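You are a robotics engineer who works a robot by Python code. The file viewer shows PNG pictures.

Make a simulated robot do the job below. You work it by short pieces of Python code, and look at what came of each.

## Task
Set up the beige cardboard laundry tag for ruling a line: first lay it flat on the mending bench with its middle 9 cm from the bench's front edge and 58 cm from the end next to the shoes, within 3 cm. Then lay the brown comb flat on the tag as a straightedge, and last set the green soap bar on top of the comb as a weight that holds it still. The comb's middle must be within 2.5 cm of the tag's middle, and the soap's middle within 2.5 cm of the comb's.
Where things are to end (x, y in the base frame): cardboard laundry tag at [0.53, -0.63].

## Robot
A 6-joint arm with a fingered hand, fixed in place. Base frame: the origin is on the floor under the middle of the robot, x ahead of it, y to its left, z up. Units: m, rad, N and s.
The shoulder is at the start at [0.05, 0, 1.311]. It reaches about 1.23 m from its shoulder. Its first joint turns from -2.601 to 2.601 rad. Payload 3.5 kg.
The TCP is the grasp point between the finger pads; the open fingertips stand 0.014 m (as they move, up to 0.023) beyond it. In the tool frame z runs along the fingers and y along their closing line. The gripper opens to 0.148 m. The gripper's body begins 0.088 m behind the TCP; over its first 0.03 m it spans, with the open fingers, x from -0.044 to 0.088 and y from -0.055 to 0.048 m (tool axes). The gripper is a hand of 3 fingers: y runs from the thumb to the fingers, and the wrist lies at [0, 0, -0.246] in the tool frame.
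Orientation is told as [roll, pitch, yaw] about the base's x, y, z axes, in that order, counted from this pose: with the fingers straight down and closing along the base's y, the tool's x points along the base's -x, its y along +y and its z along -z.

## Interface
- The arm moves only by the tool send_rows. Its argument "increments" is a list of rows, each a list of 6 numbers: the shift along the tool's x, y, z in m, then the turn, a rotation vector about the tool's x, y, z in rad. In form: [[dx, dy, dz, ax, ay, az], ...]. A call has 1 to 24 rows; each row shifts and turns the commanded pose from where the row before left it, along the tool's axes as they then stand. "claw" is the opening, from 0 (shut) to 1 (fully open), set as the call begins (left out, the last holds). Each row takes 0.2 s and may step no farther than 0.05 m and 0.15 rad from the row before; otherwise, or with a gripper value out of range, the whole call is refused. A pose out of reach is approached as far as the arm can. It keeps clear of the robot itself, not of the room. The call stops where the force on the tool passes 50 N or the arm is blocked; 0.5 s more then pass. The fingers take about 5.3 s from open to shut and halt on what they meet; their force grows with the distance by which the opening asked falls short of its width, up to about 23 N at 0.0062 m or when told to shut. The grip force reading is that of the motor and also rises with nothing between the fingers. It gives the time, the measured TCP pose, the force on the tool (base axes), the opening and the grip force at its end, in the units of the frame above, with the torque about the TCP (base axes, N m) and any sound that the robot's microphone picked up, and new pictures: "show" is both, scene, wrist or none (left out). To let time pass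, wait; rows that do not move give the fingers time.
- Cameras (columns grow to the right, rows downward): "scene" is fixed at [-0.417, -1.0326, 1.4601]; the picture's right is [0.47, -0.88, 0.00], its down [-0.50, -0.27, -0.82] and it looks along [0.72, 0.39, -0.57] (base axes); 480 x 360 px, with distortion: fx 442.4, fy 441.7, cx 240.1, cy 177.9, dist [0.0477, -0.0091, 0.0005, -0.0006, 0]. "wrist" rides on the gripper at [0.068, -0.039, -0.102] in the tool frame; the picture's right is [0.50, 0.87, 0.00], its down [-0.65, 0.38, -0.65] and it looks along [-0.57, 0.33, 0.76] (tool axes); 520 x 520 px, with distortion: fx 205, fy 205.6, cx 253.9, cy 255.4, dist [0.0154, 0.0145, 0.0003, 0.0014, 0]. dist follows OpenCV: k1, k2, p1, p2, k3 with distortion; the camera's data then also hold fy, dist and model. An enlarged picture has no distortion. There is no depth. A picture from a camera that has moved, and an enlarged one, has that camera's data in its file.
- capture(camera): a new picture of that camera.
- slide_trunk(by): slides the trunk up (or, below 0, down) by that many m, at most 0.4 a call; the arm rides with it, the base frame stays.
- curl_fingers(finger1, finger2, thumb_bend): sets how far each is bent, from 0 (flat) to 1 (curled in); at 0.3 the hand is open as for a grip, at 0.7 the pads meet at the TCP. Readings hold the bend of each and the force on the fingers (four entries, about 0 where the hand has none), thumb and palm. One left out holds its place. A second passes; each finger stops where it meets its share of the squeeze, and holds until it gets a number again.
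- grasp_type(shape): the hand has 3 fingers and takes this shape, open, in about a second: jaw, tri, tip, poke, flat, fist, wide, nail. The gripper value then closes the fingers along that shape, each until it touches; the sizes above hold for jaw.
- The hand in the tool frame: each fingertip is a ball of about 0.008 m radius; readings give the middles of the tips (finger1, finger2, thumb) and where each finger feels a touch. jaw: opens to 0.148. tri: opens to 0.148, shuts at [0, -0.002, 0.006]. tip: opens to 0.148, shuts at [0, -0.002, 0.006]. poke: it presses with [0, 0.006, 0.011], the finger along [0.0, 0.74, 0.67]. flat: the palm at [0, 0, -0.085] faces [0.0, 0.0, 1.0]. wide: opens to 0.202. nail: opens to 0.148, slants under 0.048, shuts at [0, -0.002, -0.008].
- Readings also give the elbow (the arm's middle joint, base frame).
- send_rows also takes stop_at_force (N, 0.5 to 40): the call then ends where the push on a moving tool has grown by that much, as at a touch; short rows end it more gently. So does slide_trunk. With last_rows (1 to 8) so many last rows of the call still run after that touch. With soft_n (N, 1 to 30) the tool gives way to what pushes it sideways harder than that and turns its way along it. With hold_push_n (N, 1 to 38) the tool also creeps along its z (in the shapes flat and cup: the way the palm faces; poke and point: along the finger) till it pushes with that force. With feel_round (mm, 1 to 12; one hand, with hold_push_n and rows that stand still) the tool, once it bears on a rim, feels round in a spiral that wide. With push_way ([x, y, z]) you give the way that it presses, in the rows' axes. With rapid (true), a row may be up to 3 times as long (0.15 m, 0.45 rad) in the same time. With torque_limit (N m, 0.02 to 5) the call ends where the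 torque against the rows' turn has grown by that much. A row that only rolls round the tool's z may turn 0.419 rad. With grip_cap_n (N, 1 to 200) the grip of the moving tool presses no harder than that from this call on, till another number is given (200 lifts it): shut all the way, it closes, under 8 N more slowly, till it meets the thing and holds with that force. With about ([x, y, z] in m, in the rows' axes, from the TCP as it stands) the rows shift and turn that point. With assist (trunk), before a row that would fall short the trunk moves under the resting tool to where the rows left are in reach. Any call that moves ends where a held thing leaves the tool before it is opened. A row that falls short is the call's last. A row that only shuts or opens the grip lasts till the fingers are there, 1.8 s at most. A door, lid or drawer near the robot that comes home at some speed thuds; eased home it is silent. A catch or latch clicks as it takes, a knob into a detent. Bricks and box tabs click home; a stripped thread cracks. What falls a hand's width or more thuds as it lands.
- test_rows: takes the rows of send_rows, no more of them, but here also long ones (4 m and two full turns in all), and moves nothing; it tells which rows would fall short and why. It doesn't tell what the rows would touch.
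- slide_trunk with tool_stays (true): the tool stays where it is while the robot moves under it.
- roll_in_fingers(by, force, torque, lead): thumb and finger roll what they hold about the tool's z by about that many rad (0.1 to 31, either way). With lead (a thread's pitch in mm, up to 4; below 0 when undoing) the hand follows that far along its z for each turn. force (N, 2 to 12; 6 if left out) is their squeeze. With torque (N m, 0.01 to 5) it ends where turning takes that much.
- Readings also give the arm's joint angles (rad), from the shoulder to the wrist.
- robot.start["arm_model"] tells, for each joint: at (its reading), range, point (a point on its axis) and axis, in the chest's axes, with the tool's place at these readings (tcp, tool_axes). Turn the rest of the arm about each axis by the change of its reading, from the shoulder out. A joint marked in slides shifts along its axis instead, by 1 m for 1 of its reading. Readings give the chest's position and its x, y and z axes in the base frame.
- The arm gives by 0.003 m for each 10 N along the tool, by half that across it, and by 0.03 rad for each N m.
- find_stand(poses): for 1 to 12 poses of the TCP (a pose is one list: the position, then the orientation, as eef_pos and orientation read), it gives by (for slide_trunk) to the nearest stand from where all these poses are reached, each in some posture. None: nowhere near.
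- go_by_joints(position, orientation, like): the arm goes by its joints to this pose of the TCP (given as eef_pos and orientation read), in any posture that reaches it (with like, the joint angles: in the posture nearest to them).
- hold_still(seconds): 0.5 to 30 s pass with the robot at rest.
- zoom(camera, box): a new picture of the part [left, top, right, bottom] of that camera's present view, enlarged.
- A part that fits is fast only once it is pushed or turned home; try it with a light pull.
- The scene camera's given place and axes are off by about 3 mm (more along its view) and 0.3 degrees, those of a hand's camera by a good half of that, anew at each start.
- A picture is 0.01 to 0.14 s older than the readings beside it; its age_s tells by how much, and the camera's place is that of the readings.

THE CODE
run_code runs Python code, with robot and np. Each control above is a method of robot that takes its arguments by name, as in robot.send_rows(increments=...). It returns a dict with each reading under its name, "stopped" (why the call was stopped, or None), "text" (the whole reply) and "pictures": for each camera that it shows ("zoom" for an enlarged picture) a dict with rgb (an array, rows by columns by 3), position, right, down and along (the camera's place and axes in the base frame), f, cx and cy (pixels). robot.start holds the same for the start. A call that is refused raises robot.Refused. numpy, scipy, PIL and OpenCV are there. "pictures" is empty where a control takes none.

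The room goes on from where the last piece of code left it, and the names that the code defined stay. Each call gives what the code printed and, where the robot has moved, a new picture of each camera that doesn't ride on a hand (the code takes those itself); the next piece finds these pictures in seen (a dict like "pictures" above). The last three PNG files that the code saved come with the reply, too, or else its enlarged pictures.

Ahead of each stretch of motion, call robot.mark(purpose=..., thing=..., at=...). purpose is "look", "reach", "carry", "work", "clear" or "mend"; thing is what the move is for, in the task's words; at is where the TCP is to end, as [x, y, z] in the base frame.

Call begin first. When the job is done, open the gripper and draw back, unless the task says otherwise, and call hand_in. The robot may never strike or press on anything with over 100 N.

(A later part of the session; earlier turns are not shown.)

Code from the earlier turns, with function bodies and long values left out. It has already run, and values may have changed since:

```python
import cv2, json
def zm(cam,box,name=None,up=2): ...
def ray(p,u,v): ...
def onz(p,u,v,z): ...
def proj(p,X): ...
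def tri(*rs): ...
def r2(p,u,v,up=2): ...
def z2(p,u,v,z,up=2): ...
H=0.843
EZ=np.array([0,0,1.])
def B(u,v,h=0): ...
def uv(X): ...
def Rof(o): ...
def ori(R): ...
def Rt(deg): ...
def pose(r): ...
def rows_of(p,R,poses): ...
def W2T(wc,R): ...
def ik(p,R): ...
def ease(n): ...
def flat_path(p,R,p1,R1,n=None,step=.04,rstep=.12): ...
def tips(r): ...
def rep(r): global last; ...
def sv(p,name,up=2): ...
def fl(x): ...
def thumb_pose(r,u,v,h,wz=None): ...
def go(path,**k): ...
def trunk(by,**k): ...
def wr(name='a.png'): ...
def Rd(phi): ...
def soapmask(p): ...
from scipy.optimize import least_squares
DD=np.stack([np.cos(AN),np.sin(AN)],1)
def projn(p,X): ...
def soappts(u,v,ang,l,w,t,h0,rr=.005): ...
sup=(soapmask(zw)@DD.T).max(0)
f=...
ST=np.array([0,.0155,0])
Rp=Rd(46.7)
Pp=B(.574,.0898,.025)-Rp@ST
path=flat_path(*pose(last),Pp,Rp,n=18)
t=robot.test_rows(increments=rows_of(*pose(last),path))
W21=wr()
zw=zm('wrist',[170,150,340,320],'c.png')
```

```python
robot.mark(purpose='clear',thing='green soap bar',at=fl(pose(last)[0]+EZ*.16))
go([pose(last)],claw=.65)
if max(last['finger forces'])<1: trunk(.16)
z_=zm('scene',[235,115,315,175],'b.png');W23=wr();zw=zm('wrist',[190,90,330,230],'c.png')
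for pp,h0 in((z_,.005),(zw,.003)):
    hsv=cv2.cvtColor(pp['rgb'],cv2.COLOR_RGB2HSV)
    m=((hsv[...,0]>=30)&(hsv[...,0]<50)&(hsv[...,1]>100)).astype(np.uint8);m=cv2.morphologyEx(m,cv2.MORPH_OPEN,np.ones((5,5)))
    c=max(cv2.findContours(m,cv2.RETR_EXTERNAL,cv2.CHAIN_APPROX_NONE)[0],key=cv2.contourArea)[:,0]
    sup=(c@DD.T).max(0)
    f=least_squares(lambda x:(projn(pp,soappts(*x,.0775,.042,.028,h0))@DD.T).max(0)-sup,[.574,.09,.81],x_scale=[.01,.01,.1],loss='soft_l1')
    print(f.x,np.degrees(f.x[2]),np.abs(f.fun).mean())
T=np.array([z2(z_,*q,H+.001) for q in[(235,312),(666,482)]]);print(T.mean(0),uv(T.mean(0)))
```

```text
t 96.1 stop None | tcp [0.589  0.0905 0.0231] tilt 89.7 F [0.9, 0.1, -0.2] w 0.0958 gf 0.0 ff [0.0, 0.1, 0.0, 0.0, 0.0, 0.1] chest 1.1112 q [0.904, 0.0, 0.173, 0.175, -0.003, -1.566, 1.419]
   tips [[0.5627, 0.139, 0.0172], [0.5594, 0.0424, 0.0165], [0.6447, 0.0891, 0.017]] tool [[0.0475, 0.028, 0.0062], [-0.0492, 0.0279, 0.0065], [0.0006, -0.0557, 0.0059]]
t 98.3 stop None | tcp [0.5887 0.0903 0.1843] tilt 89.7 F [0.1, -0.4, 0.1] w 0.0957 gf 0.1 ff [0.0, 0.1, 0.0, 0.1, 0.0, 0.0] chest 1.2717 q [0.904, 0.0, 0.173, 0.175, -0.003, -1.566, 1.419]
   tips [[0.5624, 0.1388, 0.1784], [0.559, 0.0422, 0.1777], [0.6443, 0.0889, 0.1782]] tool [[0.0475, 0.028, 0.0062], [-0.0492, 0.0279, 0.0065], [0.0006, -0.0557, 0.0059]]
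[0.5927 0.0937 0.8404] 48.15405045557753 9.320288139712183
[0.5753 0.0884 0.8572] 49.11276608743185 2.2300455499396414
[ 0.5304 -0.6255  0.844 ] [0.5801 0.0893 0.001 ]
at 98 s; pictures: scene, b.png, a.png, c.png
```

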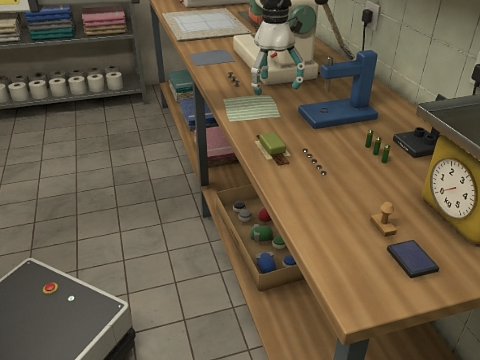

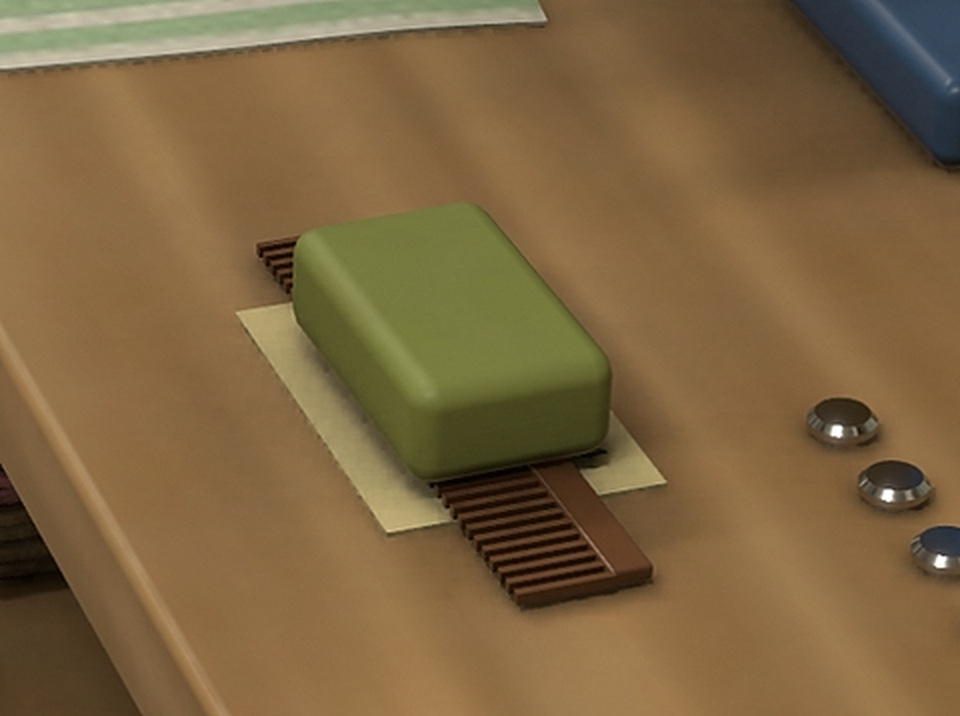

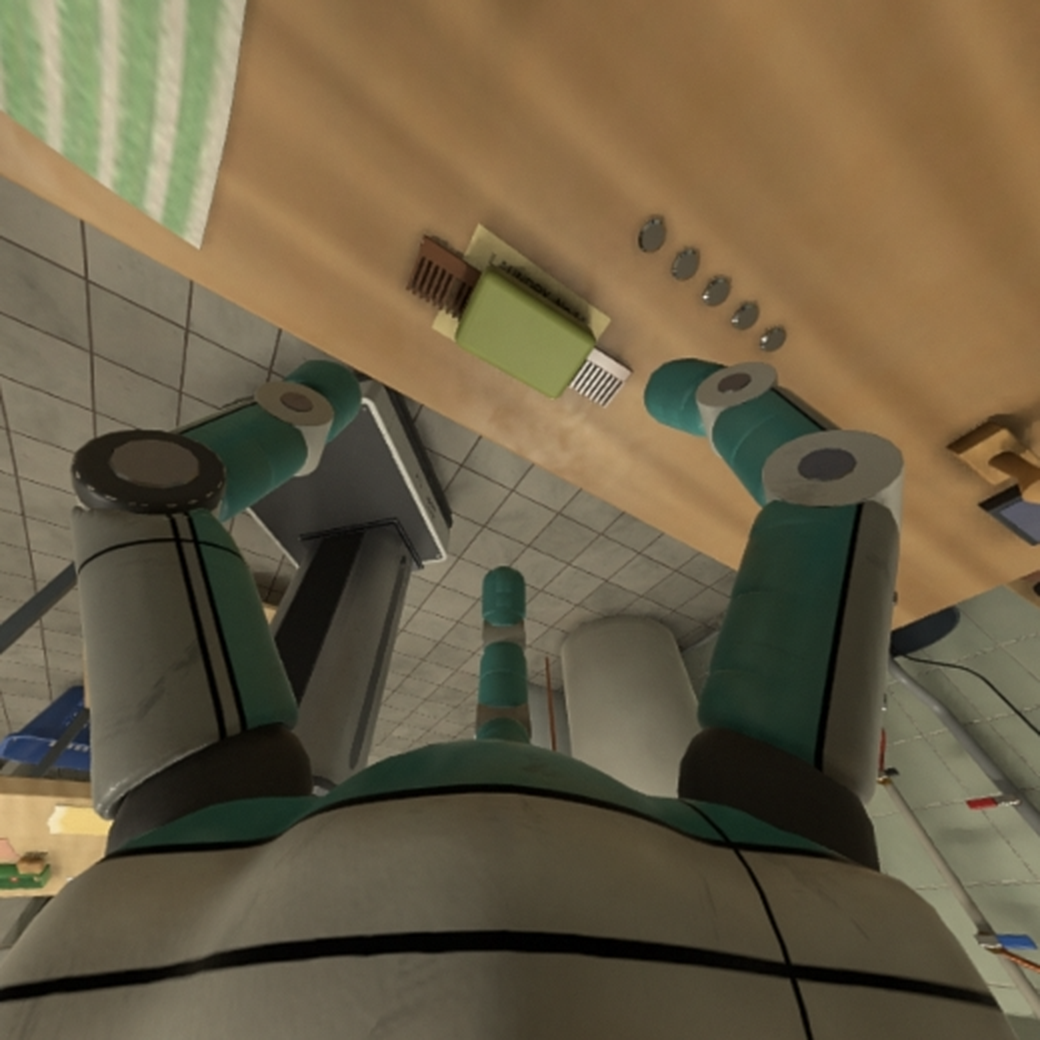

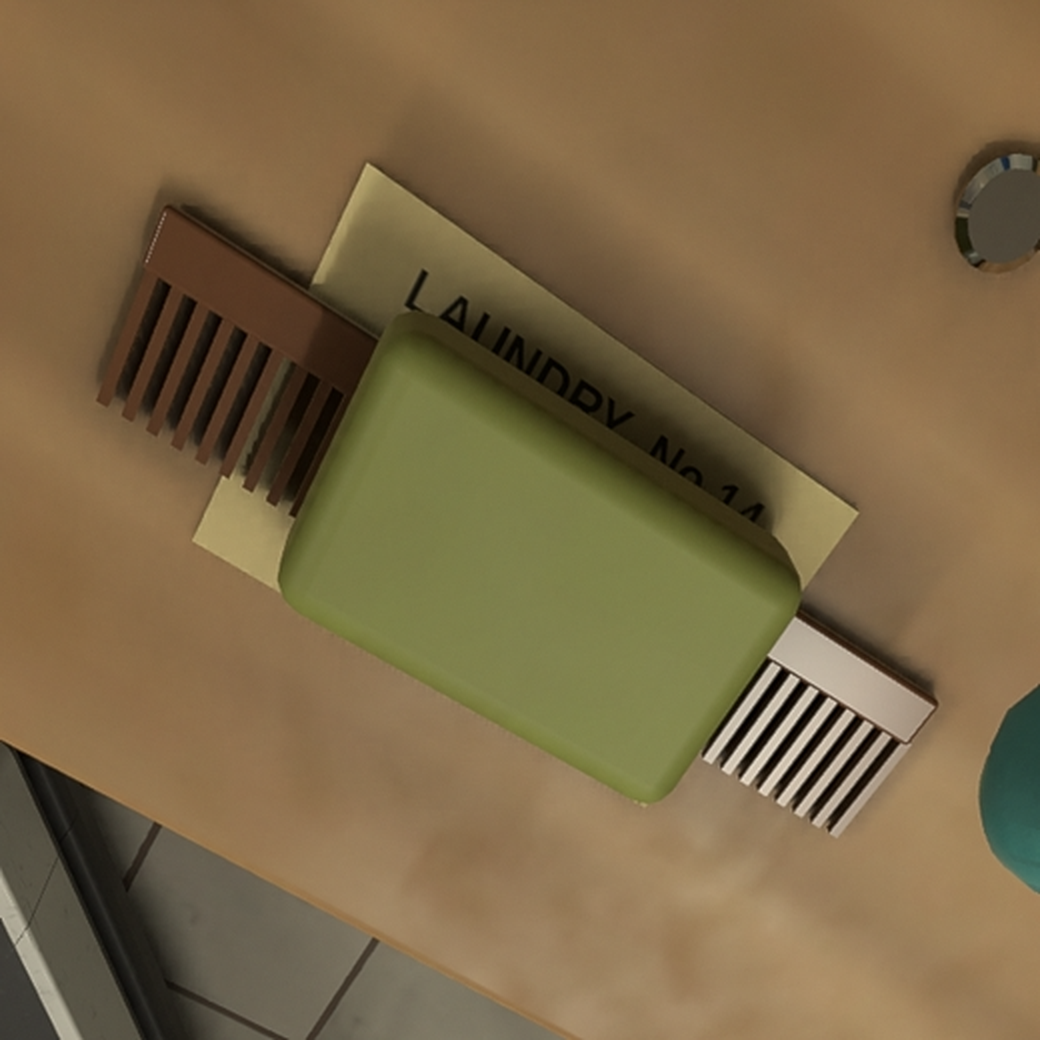

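```python
t_=np.mean([z2(zw,*q,H-.002) for q in[(368,163),(859,513),(644,808),(191,540)]],0)
c_=np.mean([z2(zw,*q,H+.002) for q in[(166,206),(939,701),(838,838),(96,401)]],0)
s_=B(f.x[0],f.x[1])
print(t_,np.linalg.norm(t_[:2]-[.53,-.63]),np.linalg.norm((c_-t_)[:2]),np.linalg.norm((s_-c_)[:2]),'from edge',uv(t_)[1]-uv(z2(zw,376,938,H-.006))[1],'from end',uv(t_)[0])
```

```text
[ 0.5309 -0.6271  0.841 ] 0.0029953786760169017 0.006014016135570608 0.0017083005033221913 from edge 0.08888652863268277 from end 0.579278273290367
at 98 s; pictures: none, as the robot has not moved
```

Request:
hand_in()

```text
Handed in.
```

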